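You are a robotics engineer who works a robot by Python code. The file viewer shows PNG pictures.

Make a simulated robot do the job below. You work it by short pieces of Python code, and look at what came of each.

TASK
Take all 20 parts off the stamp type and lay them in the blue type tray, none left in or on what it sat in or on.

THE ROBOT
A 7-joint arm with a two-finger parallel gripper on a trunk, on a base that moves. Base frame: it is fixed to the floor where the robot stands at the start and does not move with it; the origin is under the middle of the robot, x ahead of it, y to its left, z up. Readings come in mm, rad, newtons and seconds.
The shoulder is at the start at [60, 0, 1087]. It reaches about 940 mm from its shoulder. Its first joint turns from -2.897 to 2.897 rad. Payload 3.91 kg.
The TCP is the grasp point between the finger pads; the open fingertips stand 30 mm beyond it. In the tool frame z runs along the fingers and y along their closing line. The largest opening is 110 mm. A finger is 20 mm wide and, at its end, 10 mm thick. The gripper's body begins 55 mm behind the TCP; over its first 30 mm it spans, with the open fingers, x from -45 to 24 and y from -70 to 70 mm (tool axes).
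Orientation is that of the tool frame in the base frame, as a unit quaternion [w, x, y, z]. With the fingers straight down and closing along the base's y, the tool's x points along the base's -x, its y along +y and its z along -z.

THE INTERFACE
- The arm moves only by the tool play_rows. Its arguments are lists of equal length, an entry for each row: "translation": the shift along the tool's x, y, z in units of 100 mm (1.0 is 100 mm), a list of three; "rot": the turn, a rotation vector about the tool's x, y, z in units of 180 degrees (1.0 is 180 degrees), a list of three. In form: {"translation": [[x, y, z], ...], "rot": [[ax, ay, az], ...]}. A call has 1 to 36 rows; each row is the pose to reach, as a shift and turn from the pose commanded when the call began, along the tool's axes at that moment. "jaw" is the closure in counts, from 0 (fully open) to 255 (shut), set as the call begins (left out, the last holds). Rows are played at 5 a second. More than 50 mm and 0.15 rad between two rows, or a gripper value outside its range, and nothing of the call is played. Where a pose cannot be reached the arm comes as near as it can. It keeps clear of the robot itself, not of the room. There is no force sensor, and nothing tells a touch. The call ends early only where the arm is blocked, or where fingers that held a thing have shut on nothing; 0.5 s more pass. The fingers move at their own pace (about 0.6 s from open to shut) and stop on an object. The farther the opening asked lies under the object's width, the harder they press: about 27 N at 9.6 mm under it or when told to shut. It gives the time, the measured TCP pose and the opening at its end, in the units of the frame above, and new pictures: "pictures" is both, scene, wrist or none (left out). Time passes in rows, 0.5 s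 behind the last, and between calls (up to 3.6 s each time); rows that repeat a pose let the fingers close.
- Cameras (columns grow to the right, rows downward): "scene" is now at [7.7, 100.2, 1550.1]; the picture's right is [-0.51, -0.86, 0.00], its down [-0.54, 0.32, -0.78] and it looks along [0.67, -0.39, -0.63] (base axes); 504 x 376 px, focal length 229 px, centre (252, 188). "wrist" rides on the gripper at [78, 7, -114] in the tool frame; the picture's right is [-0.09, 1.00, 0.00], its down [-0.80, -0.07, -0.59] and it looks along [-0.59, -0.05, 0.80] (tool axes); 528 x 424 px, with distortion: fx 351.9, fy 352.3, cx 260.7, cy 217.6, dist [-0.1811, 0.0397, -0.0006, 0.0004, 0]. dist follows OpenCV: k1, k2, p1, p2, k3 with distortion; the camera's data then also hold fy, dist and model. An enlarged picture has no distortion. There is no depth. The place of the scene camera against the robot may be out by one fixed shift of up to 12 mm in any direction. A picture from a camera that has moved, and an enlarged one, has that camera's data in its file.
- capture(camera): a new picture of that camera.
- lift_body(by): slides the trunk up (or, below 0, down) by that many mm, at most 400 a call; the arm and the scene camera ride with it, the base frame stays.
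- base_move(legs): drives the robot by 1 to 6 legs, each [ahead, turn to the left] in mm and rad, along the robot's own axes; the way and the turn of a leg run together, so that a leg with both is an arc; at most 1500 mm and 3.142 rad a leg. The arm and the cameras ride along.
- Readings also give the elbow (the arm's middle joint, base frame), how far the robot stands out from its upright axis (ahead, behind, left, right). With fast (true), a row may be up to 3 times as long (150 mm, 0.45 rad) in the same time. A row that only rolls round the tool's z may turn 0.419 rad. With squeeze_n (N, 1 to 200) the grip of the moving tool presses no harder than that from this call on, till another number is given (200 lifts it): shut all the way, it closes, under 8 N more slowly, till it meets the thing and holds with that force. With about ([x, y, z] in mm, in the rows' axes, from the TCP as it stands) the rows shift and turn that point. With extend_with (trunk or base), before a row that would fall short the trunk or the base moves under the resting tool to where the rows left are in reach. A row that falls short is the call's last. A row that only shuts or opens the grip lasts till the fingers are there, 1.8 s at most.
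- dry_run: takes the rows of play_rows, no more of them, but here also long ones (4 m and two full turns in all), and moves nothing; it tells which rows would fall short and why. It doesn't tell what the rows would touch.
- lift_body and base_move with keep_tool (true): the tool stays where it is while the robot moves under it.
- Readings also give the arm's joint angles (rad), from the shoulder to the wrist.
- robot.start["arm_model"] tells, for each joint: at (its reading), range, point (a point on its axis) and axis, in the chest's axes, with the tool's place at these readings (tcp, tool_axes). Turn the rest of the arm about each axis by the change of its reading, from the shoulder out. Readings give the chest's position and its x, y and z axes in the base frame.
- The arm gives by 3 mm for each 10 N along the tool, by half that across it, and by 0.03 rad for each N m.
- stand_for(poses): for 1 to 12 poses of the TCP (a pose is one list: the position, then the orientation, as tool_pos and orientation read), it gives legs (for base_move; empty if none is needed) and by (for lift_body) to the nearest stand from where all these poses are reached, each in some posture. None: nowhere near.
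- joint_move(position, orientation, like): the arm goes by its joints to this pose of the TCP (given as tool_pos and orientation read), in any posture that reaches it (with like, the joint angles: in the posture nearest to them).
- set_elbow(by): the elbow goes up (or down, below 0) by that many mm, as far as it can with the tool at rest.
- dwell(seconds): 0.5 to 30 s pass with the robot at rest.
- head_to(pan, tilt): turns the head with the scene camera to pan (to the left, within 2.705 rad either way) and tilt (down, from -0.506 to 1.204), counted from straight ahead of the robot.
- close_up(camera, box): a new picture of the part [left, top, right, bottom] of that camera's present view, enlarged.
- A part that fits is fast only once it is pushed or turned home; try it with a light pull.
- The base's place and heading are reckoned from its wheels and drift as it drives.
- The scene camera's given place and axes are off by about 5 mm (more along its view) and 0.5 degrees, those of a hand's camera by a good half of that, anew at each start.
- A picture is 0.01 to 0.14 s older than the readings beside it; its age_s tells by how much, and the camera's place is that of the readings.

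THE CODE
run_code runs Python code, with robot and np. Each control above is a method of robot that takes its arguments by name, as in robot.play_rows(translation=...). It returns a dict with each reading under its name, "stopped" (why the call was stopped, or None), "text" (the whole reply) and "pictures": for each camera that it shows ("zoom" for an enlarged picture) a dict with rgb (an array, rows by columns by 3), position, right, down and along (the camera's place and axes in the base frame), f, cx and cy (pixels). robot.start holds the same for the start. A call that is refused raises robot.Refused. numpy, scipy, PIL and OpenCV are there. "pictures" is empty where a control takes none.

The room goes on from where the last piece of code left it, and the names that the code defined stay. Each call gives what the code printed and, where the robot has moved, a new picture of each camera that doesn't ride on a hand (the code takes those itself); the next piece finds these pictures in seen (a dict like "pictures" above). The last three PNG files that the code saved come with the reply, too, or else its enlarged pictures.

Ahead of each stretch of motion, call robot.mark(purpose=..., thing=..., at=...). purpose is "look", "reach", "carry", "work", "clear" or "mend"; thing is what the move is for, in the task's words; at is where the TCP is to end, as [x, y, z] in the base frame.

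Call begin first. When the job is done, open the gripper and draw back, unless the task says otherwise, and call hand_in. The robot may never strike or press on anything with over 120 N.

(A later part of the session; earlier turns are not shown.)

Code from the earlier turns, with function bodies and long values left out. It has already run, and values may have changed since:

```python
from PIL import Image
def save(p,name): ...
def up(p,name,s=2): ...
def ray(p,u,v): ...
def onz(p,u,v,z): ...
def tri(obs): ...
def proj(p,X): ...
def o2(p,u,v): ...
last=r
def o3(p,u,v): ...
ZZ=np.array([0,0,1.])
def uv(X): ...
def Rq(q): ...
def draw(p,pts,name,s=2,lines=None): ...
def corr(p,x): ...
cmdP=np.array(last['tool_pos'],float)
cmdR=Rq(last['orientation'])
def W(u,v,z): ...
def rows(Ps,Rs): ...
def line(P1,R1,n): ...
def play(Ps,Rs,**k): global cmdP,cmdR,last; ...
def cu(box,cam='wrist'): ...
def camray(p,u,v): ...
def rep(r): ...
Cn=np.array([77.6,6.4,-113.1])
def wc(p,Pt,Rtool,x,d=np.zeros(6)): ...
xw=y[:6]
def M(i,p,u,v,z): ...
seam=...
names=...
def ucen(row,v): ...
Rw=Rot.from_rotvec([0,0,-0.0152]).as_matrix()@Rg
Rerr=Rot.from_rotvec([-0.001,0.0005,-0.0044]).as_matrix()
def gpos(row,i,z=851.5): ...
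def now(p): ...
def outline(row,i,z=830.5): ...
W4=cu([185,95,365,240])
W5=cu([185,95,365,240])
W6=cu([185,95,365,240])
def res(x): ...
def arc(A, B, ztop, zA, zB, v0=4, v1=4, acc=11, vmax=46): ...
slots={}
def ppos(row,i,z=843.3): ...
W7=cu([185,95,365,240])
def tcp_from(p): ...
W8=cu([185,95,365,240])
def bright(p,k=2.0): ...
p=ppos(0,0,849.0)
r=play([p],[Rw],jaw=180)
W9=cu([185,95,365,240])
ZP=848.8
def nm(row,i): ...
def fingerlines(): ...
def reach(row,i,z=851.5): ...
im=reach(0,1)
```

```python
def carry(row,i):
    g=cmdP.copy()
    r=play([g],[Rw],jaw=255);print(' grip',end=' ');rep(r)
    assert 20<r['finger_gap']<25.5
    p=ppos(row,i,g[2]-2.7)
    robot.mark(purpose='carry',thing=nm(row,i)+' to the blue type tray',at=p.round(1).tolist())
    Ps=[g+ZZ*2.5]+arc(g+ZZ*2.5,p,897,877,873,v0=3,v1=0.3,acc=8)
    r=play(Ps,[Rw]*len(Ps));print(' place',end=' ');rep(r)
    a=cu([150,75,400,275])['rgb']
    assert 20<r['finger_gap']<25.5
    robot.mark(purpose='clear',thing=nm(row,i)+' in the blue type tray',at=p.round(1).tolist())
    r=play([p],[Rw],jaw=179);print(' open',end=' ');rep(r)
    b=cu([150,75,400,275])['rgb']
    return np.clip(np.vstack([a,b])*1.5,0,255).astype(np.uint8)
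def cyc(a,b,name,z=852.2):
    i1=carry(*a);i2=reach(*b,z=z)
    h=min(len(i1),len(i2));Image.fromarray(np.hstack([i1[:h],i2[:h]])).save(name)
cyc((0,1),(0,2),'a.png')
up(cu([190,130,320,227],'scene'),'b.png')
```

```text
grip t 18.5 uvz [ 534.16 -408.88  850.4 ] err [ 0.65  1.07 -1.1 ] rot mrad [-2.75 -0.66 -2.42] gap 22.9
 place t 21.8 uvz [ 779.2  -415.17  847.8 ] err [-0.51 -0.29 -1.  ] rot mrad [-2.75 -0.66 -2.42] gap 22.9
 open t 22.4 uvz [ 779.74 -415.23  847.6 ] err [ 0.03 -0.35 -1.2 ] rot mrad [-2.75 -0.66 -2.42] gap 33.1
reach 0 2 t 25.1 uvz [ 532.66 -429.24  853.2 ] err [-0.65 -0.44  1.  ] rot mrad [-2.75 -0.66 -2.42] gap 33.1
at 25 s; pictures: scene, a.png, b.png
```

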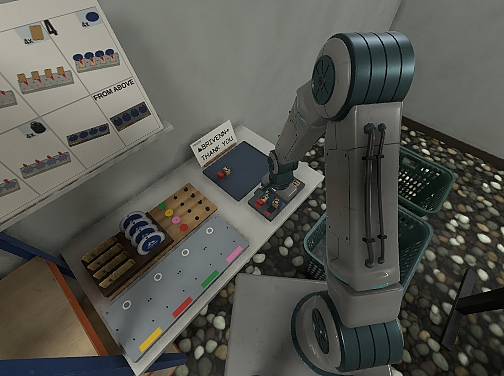

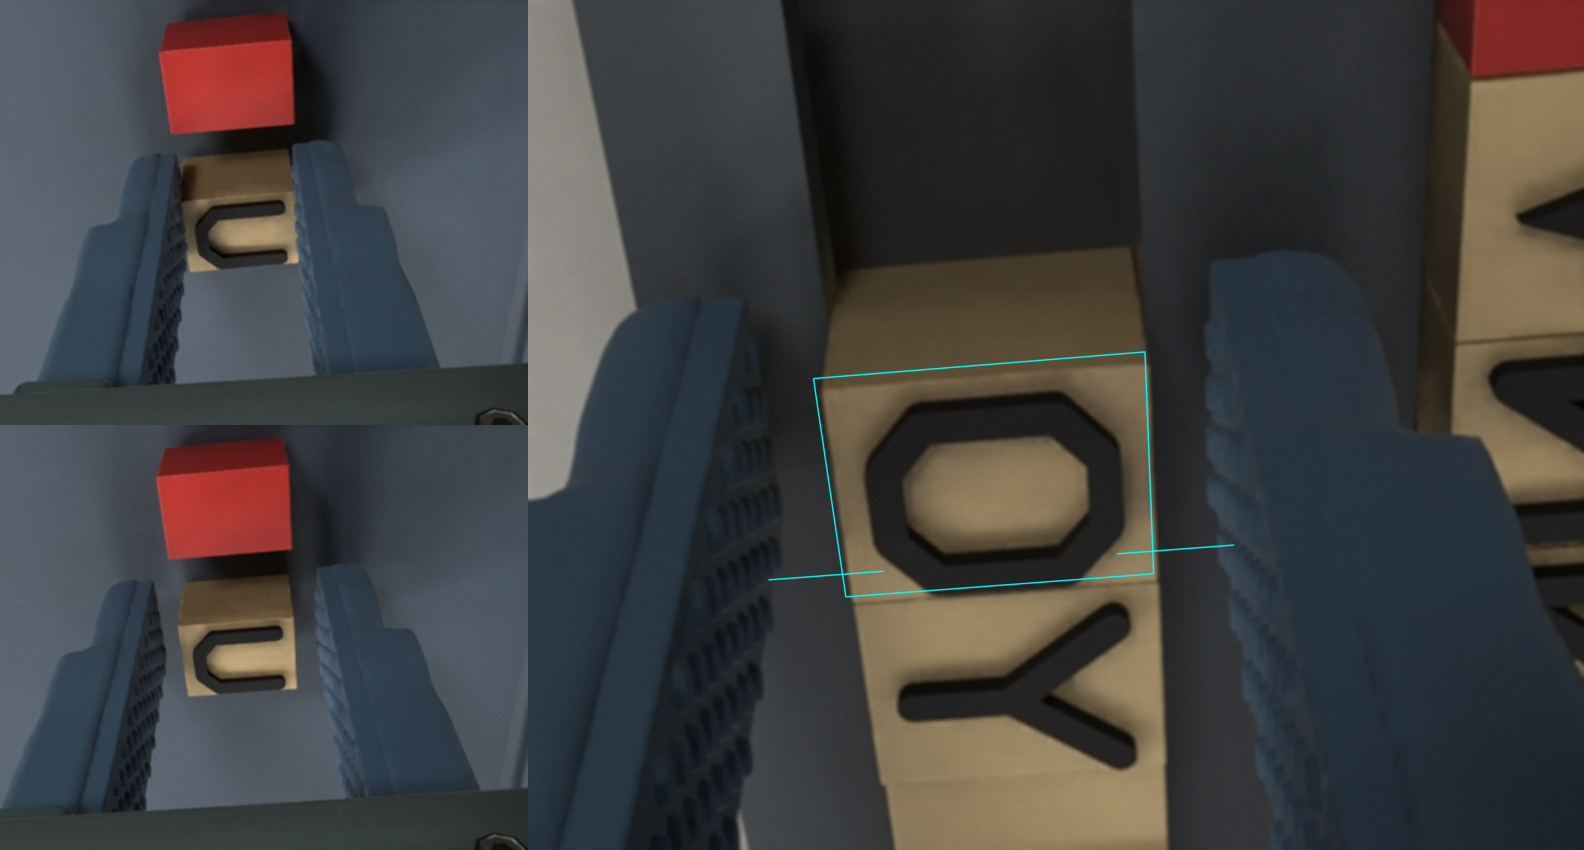

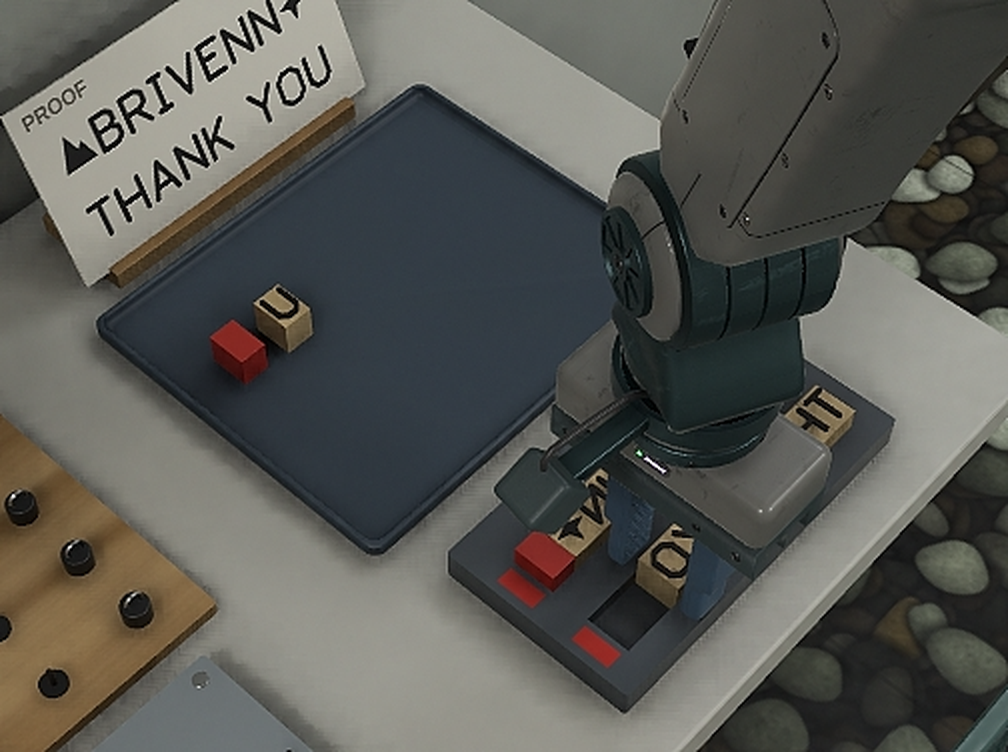

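```python
cyc((0,2),(0,3),'a.png',851.7)
cyc((0,3),(0,4),'b.png',850.8)
up(cu([190,130,320,227],'scene'),'c.png')
```

```text
grip t 25.7 uvz [ 532.79 -429.2   853.1 ] err [-0.52 -0.4   0.9 ] rot mrad [-2.75 -0.66 -2.42] gap 23.0
 place t 28.8 uvz [ 779.81 -444.57  850.6 ] err [0.43 0.85 1.1 ] rot mrad [-2.75 -0.66 -2.42] gap 23.0
 open t 29.4 uvz [ 780.23 -445.7   848.4 ] err [ 0.85 -0.28 -1.1 ] rot mrad [-2.75 -0.66 -2.42] gap 33.0
reach 0 3 t 32.1 uvz [ 531.81 -446.67  851.4 ] err [-1.31  0.48 -0.3 ] rot mrad [-2.75 -0.66 -2.42] gap 33.0
 grip t 32.7 uvz [ 532.03 -446.45  851.2 ] err [-1.08  0.7  -0.5 ] rot mrad [-2.75 -0.66 -2.42] gap 22.9
 place t 35.9 uvz [ 779.66 -474.14  848.3 ] err [ 0.6   1.04 -0.7 ] rot mrad [ 0.    0.   -2.42] gap 22.9
 open t 36.5 uvz [ 779.8  -473.87  848.2 ] err [ 0.74  1.3  -0.8 ] rot mrad [ 0.    0.   -2.42] gap 32.7
reach 0 4 t 39.1 uvz [ 534.06 -461.21  851.6 ] err [ 1.09 -0.71  0.8 ] rot mrad [ 0.    0.   -2.42] gap 32.7
at 39 s; pictures: scene, a.png, b.png, c.png
```

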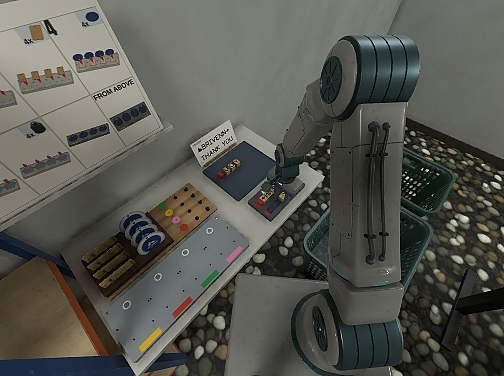

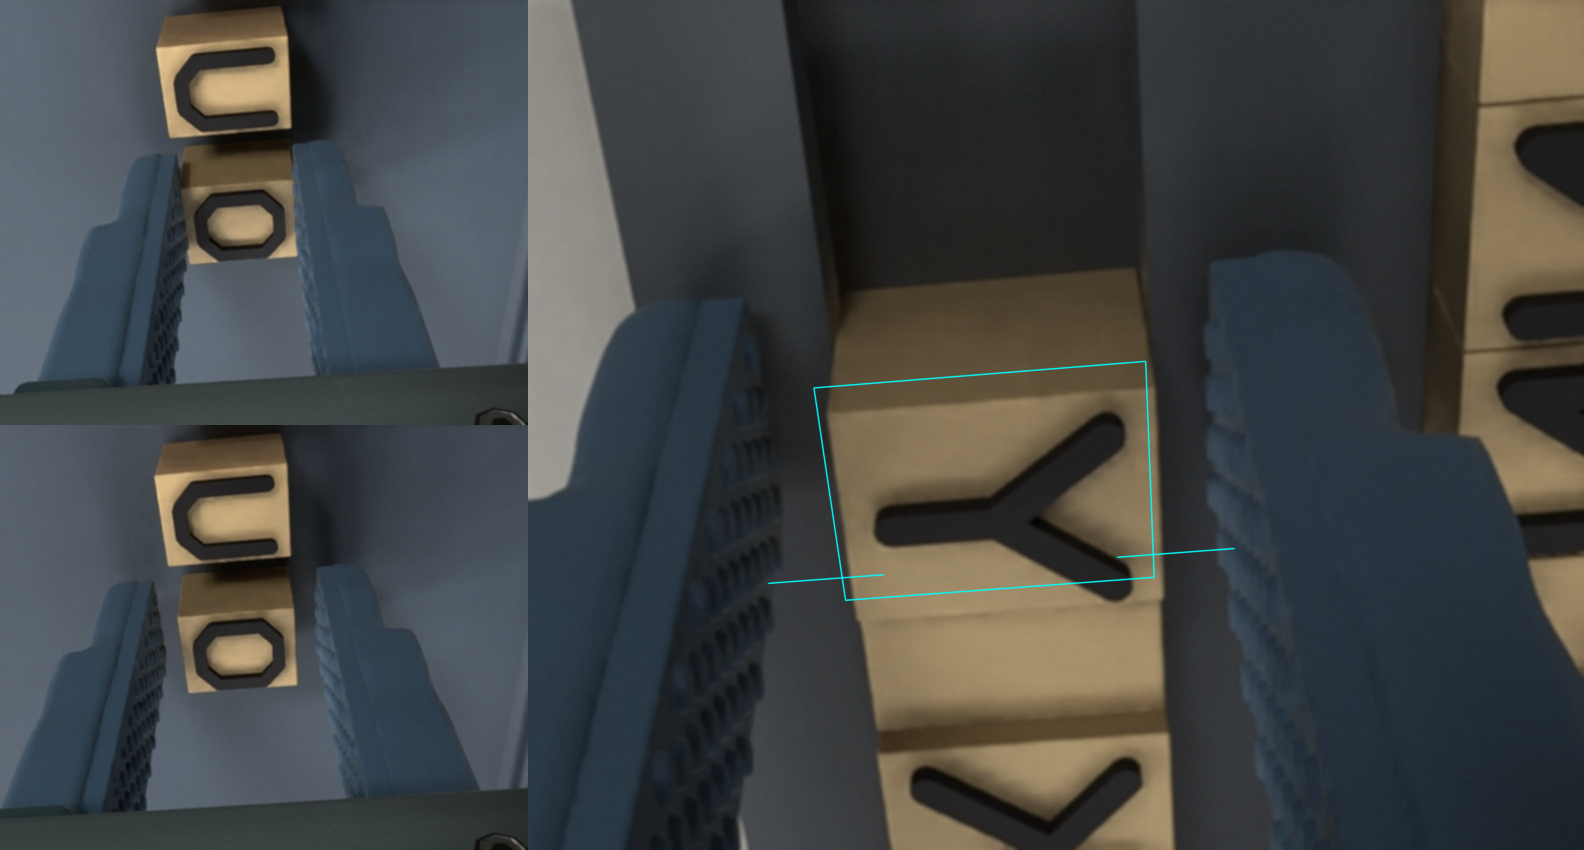

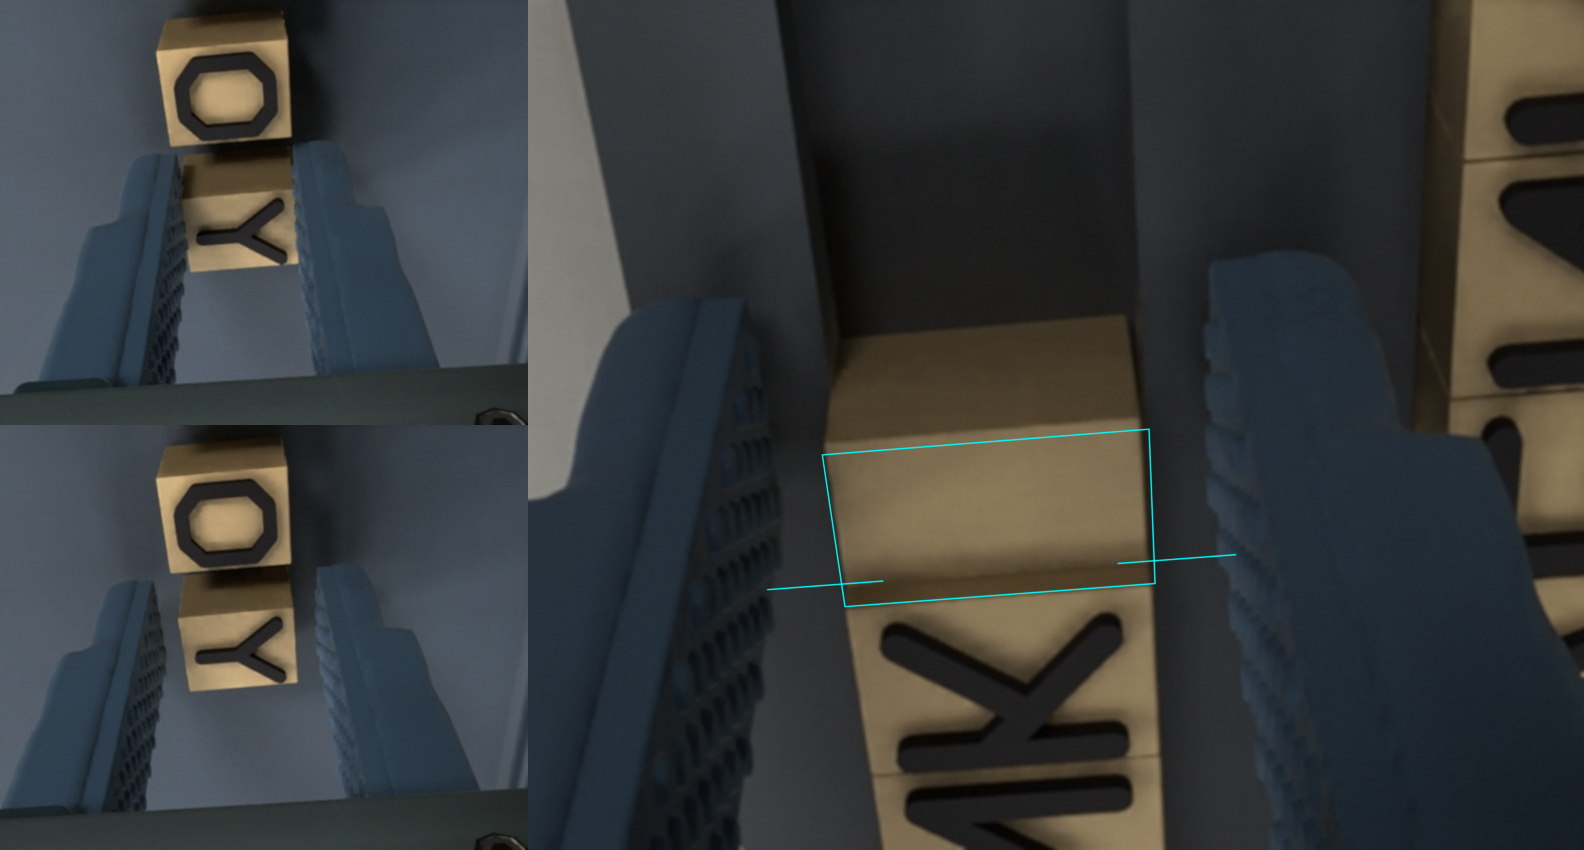

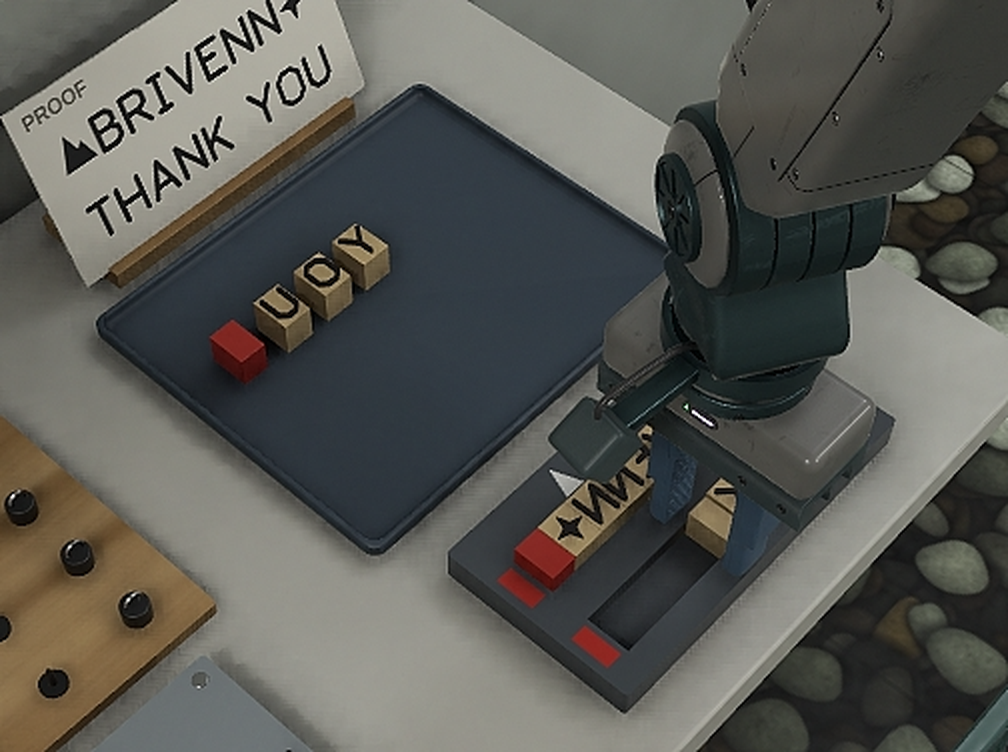

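```python
w=now(cu([185,95,365,240]))
a=uv(onz(*o2(w,472,595.5),830.5));b=uv(onz(*o2(w,487,765),830.5));print(a,b,a[1]-b[1])
seam[0][6]=seam[0][5]-(a[1]-b[1]); seam[0][7]=seam[0][6]-17.9; print(seam[0])
cyc((0,4),(0,5),'a.png',851.7)
up(cu([190,130,320,227],'scene'),'c.png')
```

```text
[ 532.92 -472.59  830.5 ] [ 532.66 -489.16  830.5 ] 16.57919696088669
[-388.1, -404.2, -421.95, -440.8, -459.15, -472.5, np.float64(-489.0791969608867), np.float64(-506.97919696088667), -526.15, -544.3, -561.1]
 grip t 39.6 uvz [ 534.29 -461.22  851.6 ] err [ 1.31 -0.72  0.8 ] rot mrad [ 0.    0.   -2.42] gap 22.9
 place t 42.7 uvz [ 777.74 -502.77  849.1 ] err [-1.02 -0.09  1.  ] rot mrad [ 0.    0.   -2.42] gap 22.9
 open t 43.3 uvz [ 777.74 -502.77  848.7 ] err [-1.02 -0.09  0.6 ] rot mrad [ 0.    0.   -2.42] gap 32.7
reach 0 5 t 45.8 uvz [ 532.86 -478.    852.4 ] err [ 0.07 -0.92  0.7 ] rot mrad [ 0.    0.   -2.42] gap 32.7
at 46 s; pictures: scene, a.png, c.png
```

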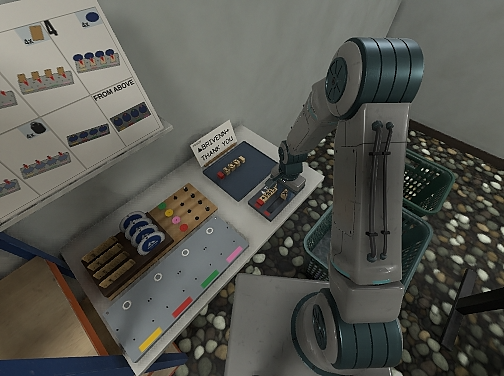

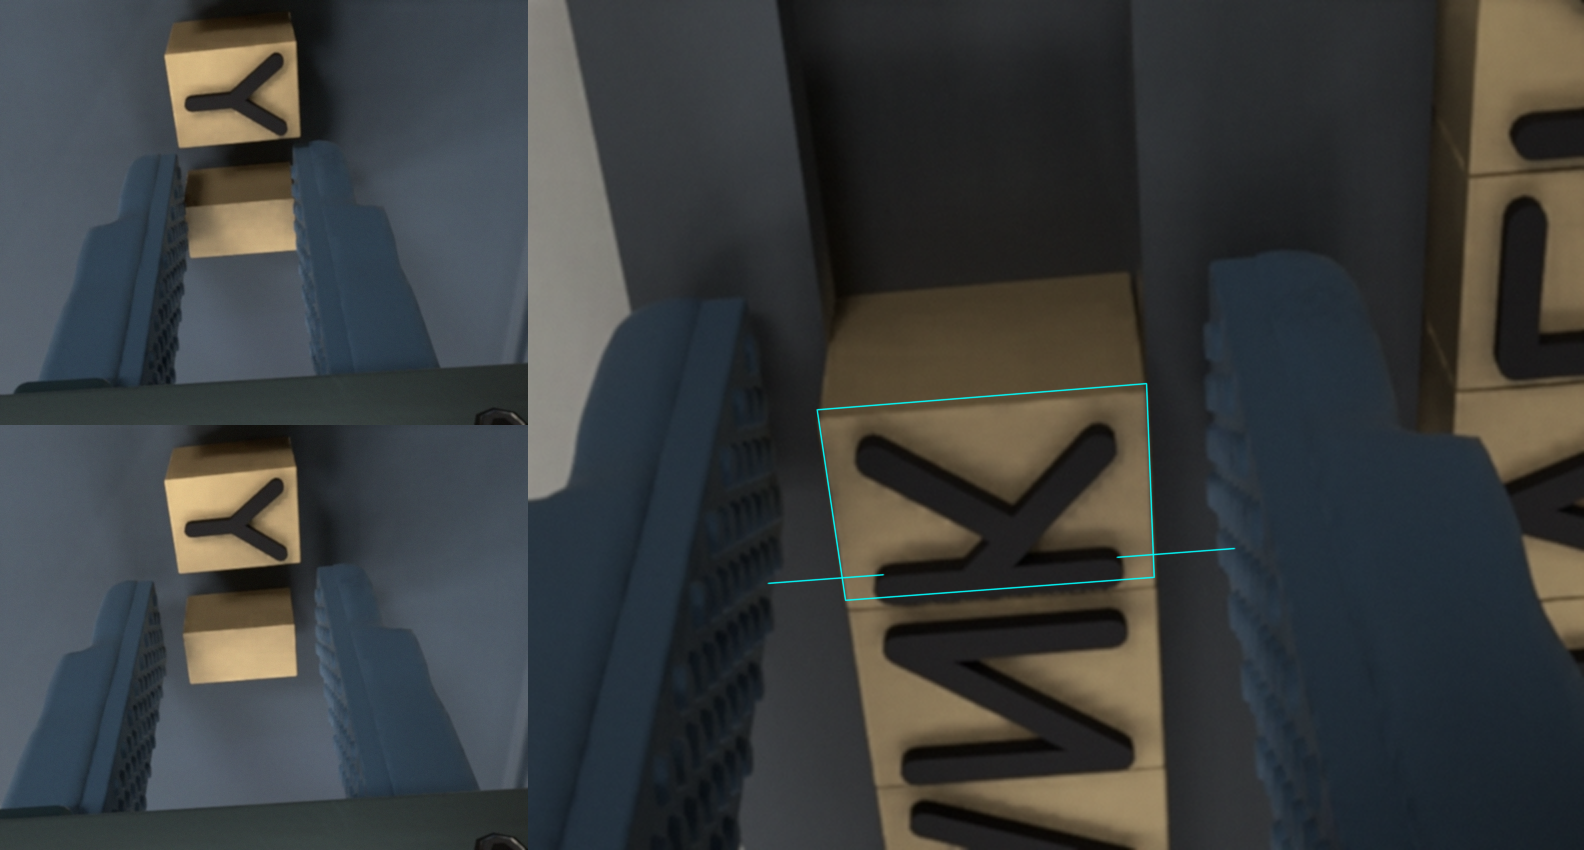

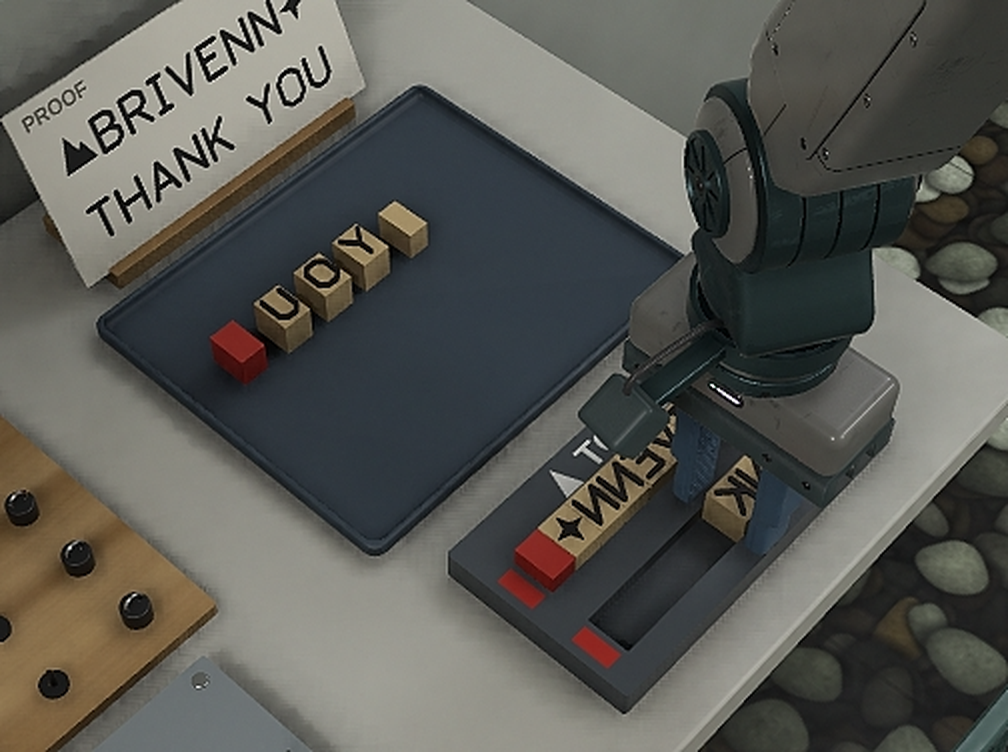

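```python
cyc((0,5),(0,6),'a.png',851.7)
cyc((0,6),(0,7),'b.png',851.7)
up(cu([190,130,320,227],'scene'),'c.png')
```

```text
grip t 46.4 uvz [ 532.96 -477.83  852.6 ] err [ 0.17 -0.75  0.9 ] rot mrad [ 0.    0.   -2.42] gap 23.0
 place t 49.7 uvz [ 778.3  -534.63  849.2 ] err [-0.12 -0.34  0.2 ] rot mrad [ 0.    0.   -2.42] gap 23.0
 open t 50.3 uvz [ 778.52 -534.41  848.9 ] err [ 0.1  -0.12 -0.1 ] rot mrad [ 0.    0.   -2.42] gap 32.8
reach 0 6 t 53.0 uvz [ 534.67 -494.69  851.4 ] err [ 2.07  0.29 -0.3 ] rot mrad [ 0.    0.   -2.42] gap 32.8
 grip t 53.6 uvz [ 533.03 -494.16  848.8 ] err [ 0.43  0.82 -2.9 ] rot mrad [ 3.41 -2.09 -0.72] gap 22.8
 place t 56.7 uvz [ 778.62 -564.79  848.3 ] err [ 0.53  0.16 -0.7 ] rot mrad [ 1.71 -1.04 -0.72] gap 22.8
 open t 57.3 uvz [ 778.8  -564.88  848.2 ] err [ 0.71  0.07 -0.8 ] rot mrad [ 1.71 -1.04 -0.72] gap 32.7
reach 0 7 t 59.9 uvz [ 531.75 -514.3   850.4 ] err [-0.64 -0.15 -1.3 ] rot mrad [ 1.71 -1.04 -0.72] gap 32.7
at 60 s; pictures: scene, a.png, b.png, c.png
```

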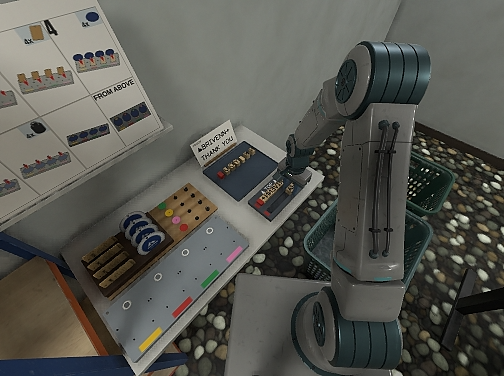

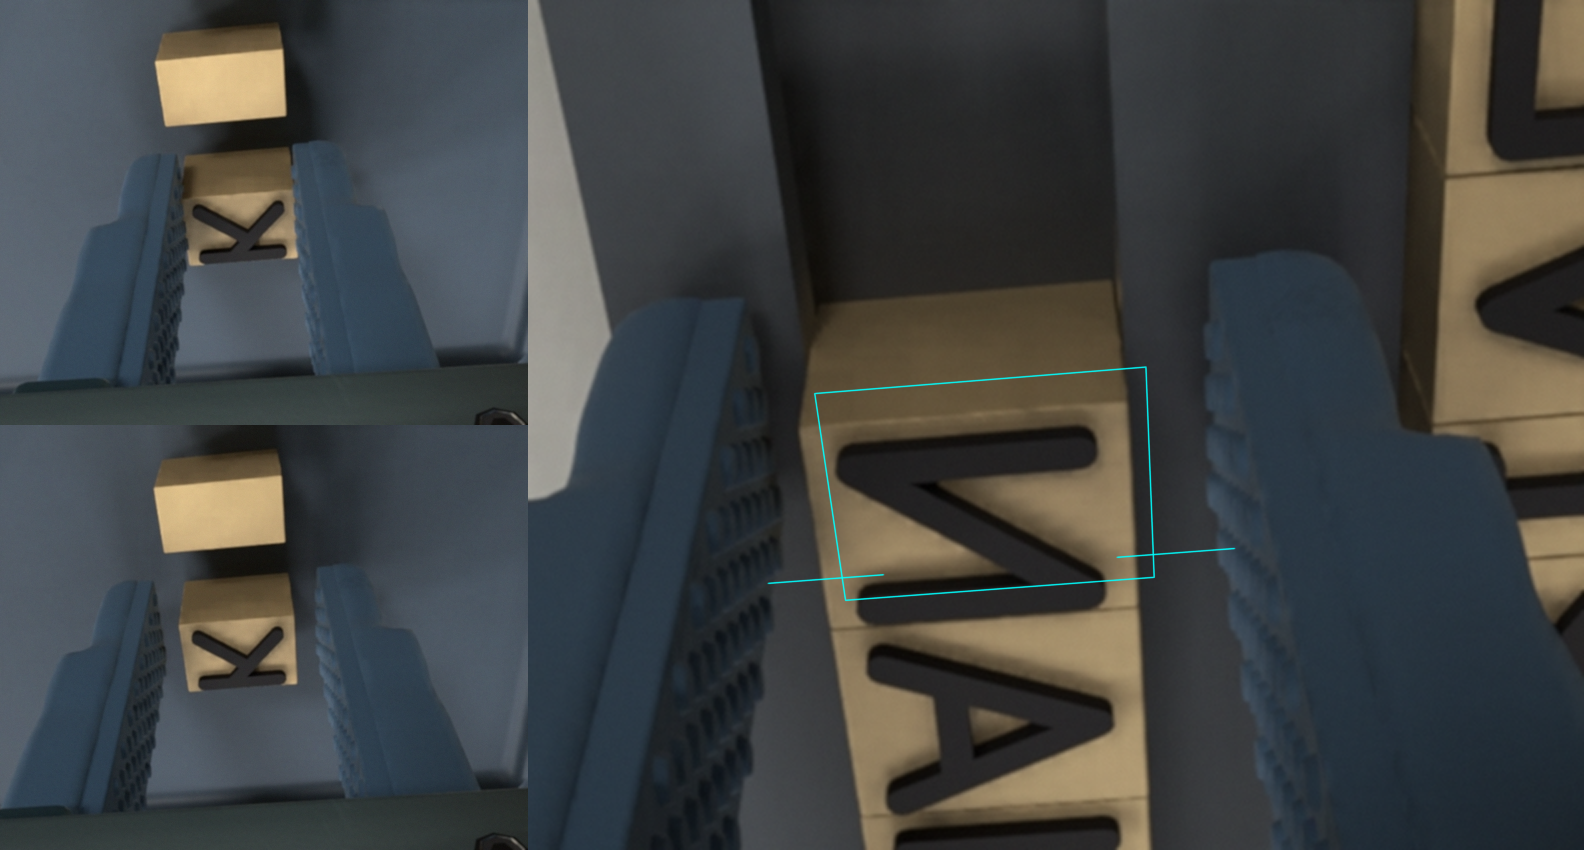

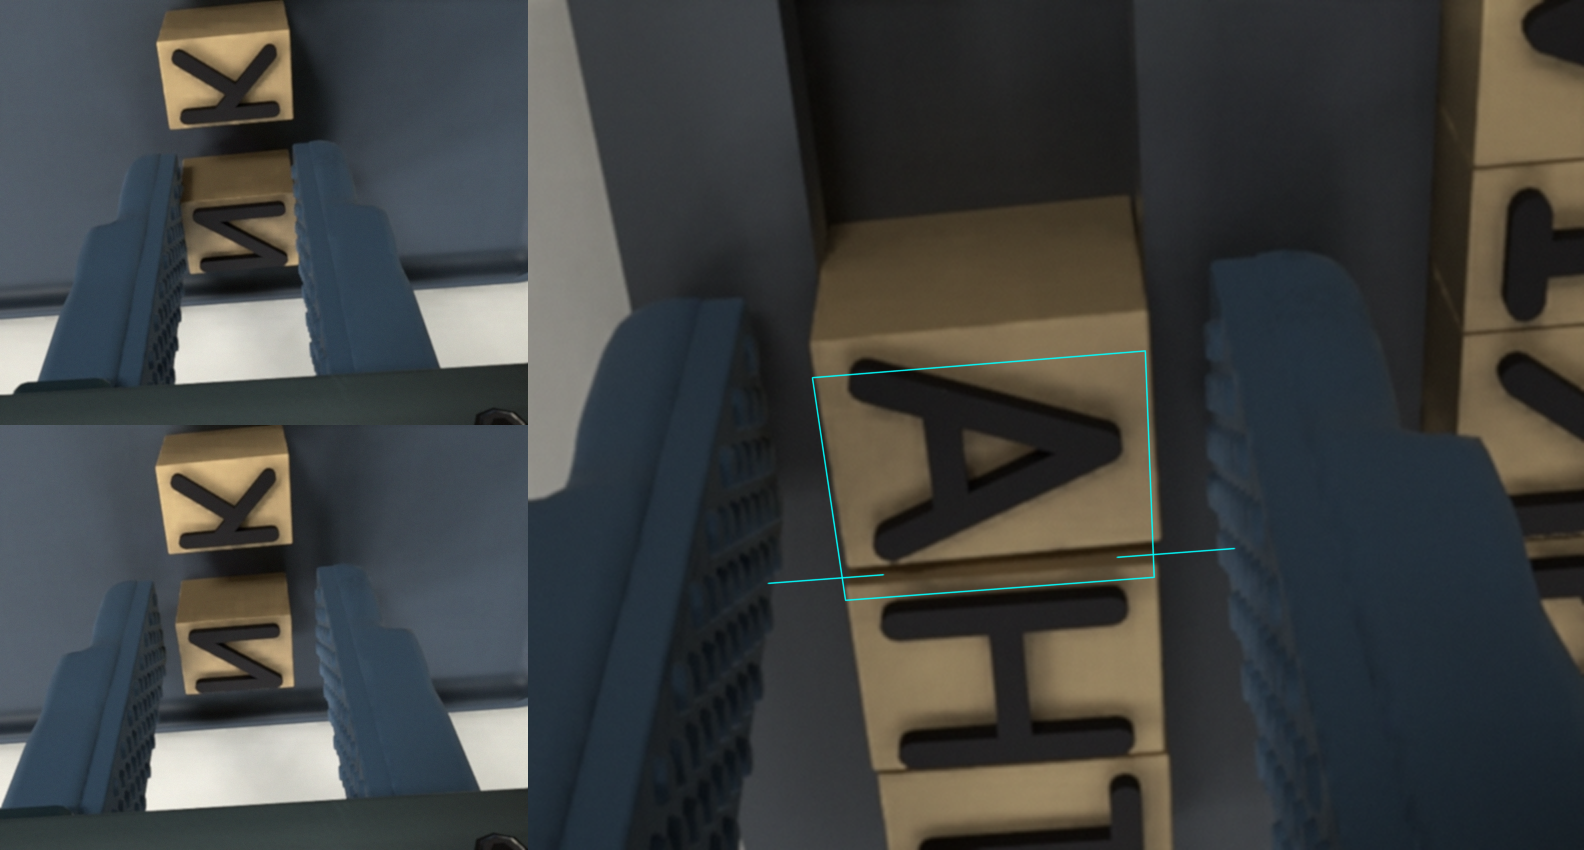

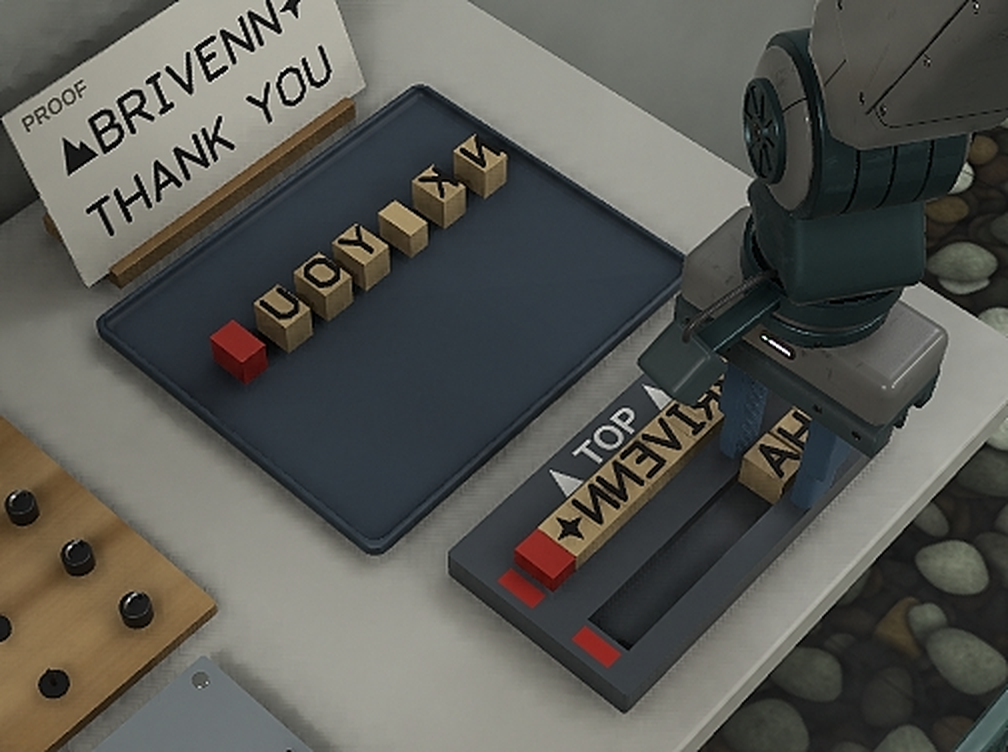

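```python
print(last['text'])
def meas(p):
    Pt=0.5*(np.array(last['tool_pos'])+p['position']-Rq(last['orientation'])@Cn)
    return wc(p,Pt,Rq(last['orientation']),xw)
w0=cu([185,95,365,240]);w=meas(w0)
for n,q in dict(A0=(450,325),A1=(476,554),H0=(476,577),H1=(493,761),IR=(960,332),VI=(970,167)).items(): print(n,uv(onz(*o2(w,*q),830.5)),uv(onz(*o2(now(w0),*q),830.5)))
w=cu([200,110,400,270]);draw(meas(w),None,'a.png',3,[outline(0,i) for i in (7,8,9)]+[outline(1,i) for i in range(5,10)])
z=cu([240,167,314,223],'scene');up(z,'b.png',3)
```

```text
time_s: 59.9
tool_pos: [710.6, -205.7, 850.4]
orientation: [0.0, 0.522, 0.853, -0.001]
finger_gap: 32.7
joint angles: [-0.052, 0.698, 0.122, 1.997, -0.182, 0.456, 0.965]
elbow: [526.7, -174.8, 1351.5]
joints allow a turn about the tool's z of: [3.142, -4.712]
trunk travel left (down, up): [-532.0, 78.0]
robot x, y, heading: [219.6, -49.1, -0.443]
stands out: [569.0, 252.0, 258.0, 258.0]
chest position: [217.1, -48.3, 1087.0]
chest axes: [[0.9042, -0.4271, -0.0002], [0.4271, 0.9042, -0.0001], [0.0002, 0.0, 1.0]]
head pan, tilt: [0.099, 0.951]
A0 [ 532.62 -503.37  830.5 ] [ 532.78 -503.97  830.5 ]
A1 [ 532.7  -522.28  830.5 ] [ 532.94 -523.09  830.5 ]
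H0 [ 532.51 -524.33  830.5 ] [ 532.76 -525.16  830.5 ]
H1 [ 532.26 -542.13  830.5 ] [ 532.57 -543.14  830.5 ]
IR [ 568.21 -507.53  830.5 ] [ 568.83 -508.09  830.5 ]
VI [ 568.25 -495.51  830.5 ] [ 568.83 -495.93  830.5 ]
at 60 s; pictures: a.png, b.png
```

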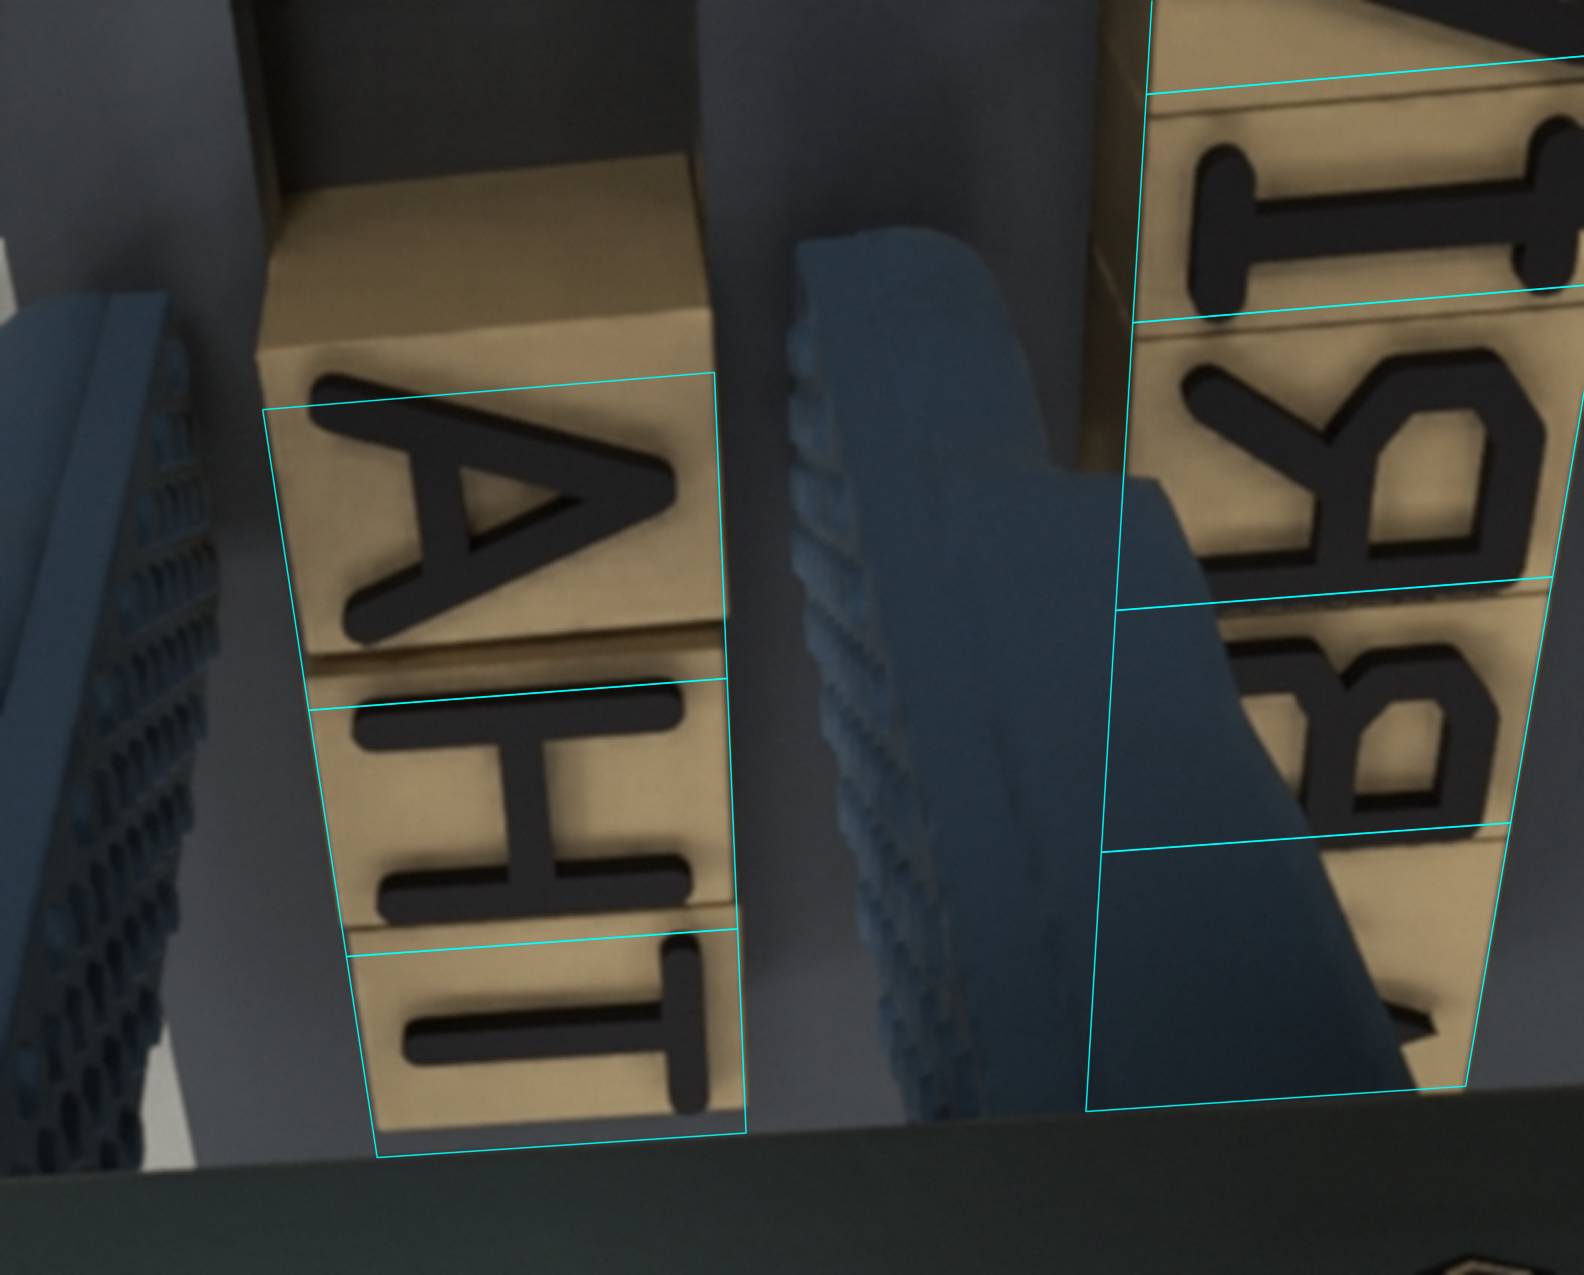

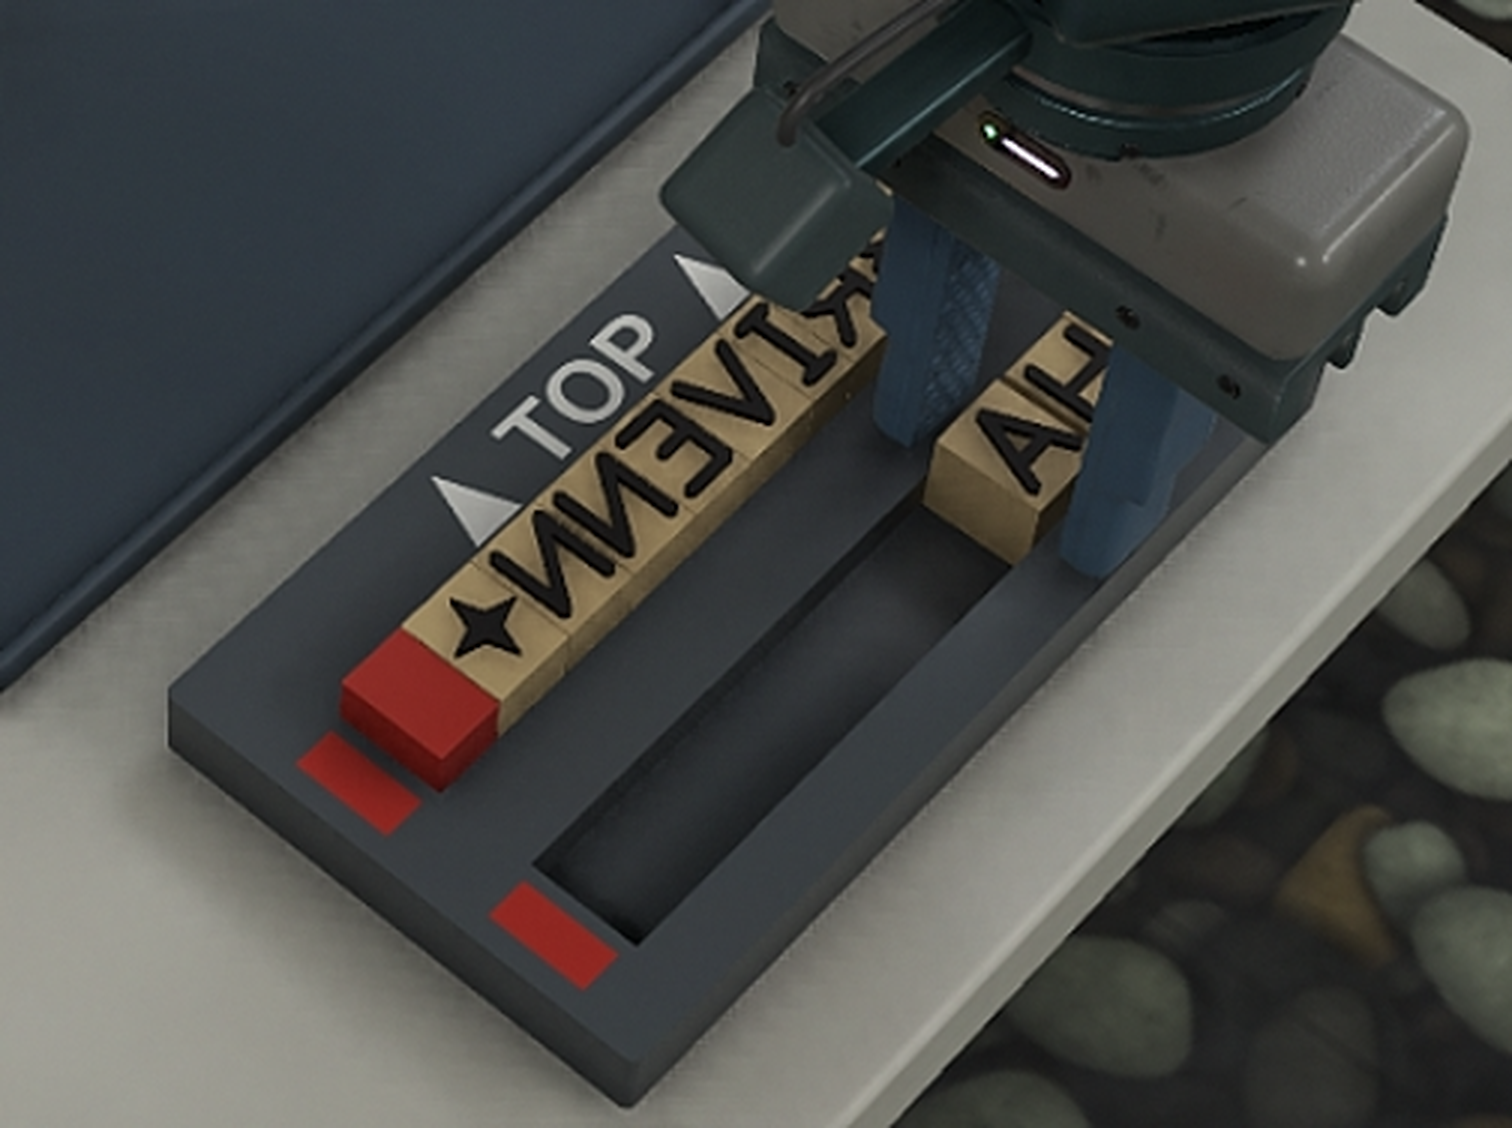

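```python
span={(r_,i):(seam[r_][i],seam[r_][i+1]) for r_ in (0,1) for i in range(10)}
span[0,7]=(-502.4,-521.4);span[0,8]=(-523.3,-541.3);span[0,9]=(-541.3,-558.1)
def gpos(row,i,z=851.5):
    a,b=span[row,i];v=b+12 if i<9 else (a+b)/2
    return W(ucen(row,v),v,z)
def outline(row,i,z=830.5):
    a,b=span[row,i]
    return [W(ucen(row,v)+s*12,v-s*0.13,z) for s,v in((-1,a),(1,a),(1,b),(-1,b),(-1,a))]
def reach(row,i,z=851.5):
    g=gpos(row,i,z)
    robot.mark(purpose='reach',thing=nm(row,i),at=g.round(1).tolist())
    Ps=arc(cmdP,g,901,868,883,v0=3,v1=0.7,acc=9)
    r=play(Ps,[Rw]*len(Ps));print('reach',row,i,end=' ');rep(r)
    w=cu([185,95,365,240]);return draw(now(w),None,None,2,[outline(row,i)]+fingerlines())
def carry(row,i):
    g=cmdP.copy()
    r=play([g],[Rw],jaw=255);print(' grip',end=' ');rep(r)
    assert 20<r['finger_gap']<25.5
    u,c=slots[row,i];v=-388-30*c+(uv(g)[1]-np.mean(span[row,i]))
    p=W(u+0.0108*(v+388),v,0.5*(g[2]+r['tool_pos'][2])-3.0)
    robot.mark(purpose='carry',thing=nm(row,i)+' to the blue type tray',at=p.round(1).tolist())
    Ps=[g+ZZ*2.5]+arc(g+ZZ*2.5,p,907,888,882,v0=3,v1=0.3,acc=8)
    r=play(Ps,[Rw]*len(Ps));print(' place',end=' ');rep(r)
    a=cu([150,75,400,275])['rgb']
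    assert 20<r['finger_gap']<25.5 and r['tool_pos'][2]-p[2]<4
    robot.mark(purpose='clear',thing=nm(row,i)+' in the blue type tray',at=p.round(1).tolist())
    r=play([p],[Rw],jaw=178);print(' open',end=' ');rep(r)
    b=cu([150,75,400,275])['rgb']
    return np.clip(np.vstack([a,b])*1.5,0,255).astype(np.uint8)
g=W(ucen(0,-510),-510.2,852.2)
robot.mark(purpose='mend',thing='letter A, which slid along its slot',at=g.round(1).tolist())
rep(play([g],[Rw]))
assert uv(np.array(last['tool_pos']))[1]>-512
cyc((0,7),(0,8),'a.png',852)
up(cu([190,130,320,227],'scene'),'c.png')
```

```text
t 60.4 uvz [ 531.4  -510.27  851.2 ] err [-1.04 -0.07 -1.  ] rot mrad [ 1.71 -1.04 -0.72] gap 32.7
 grip t 60.9 uvz [ 531.71 -510.32  851.1 ] err [-0.73 -0.12 -1.1 ] rot mrad [ 1.71 -1.04 -0.72] gap 22.8
 place t 64.0 uvz [ 731.65 -505.41  847.7 ] err [-1.07  0.89 -0.95] rot mrad [ 1.71 -1.04 -0.72] gap 22.8
 open t 64.6 uvz [ 731.69 -505.54  847.7 ] err [-1.03  0.76 -0.95] rot mrad [ 1.71 -1.04 -0.72] gap 32.7
reach 0 8 t 67.2 uvz [ 531.37 -528.7   851.8 ] err [-0.86  0.6  -0.2 ] rot mrad [ 1.71 -1.04 -0.72] gap 32.7
at 67 s; pictures: scene, a.png, c.png
```

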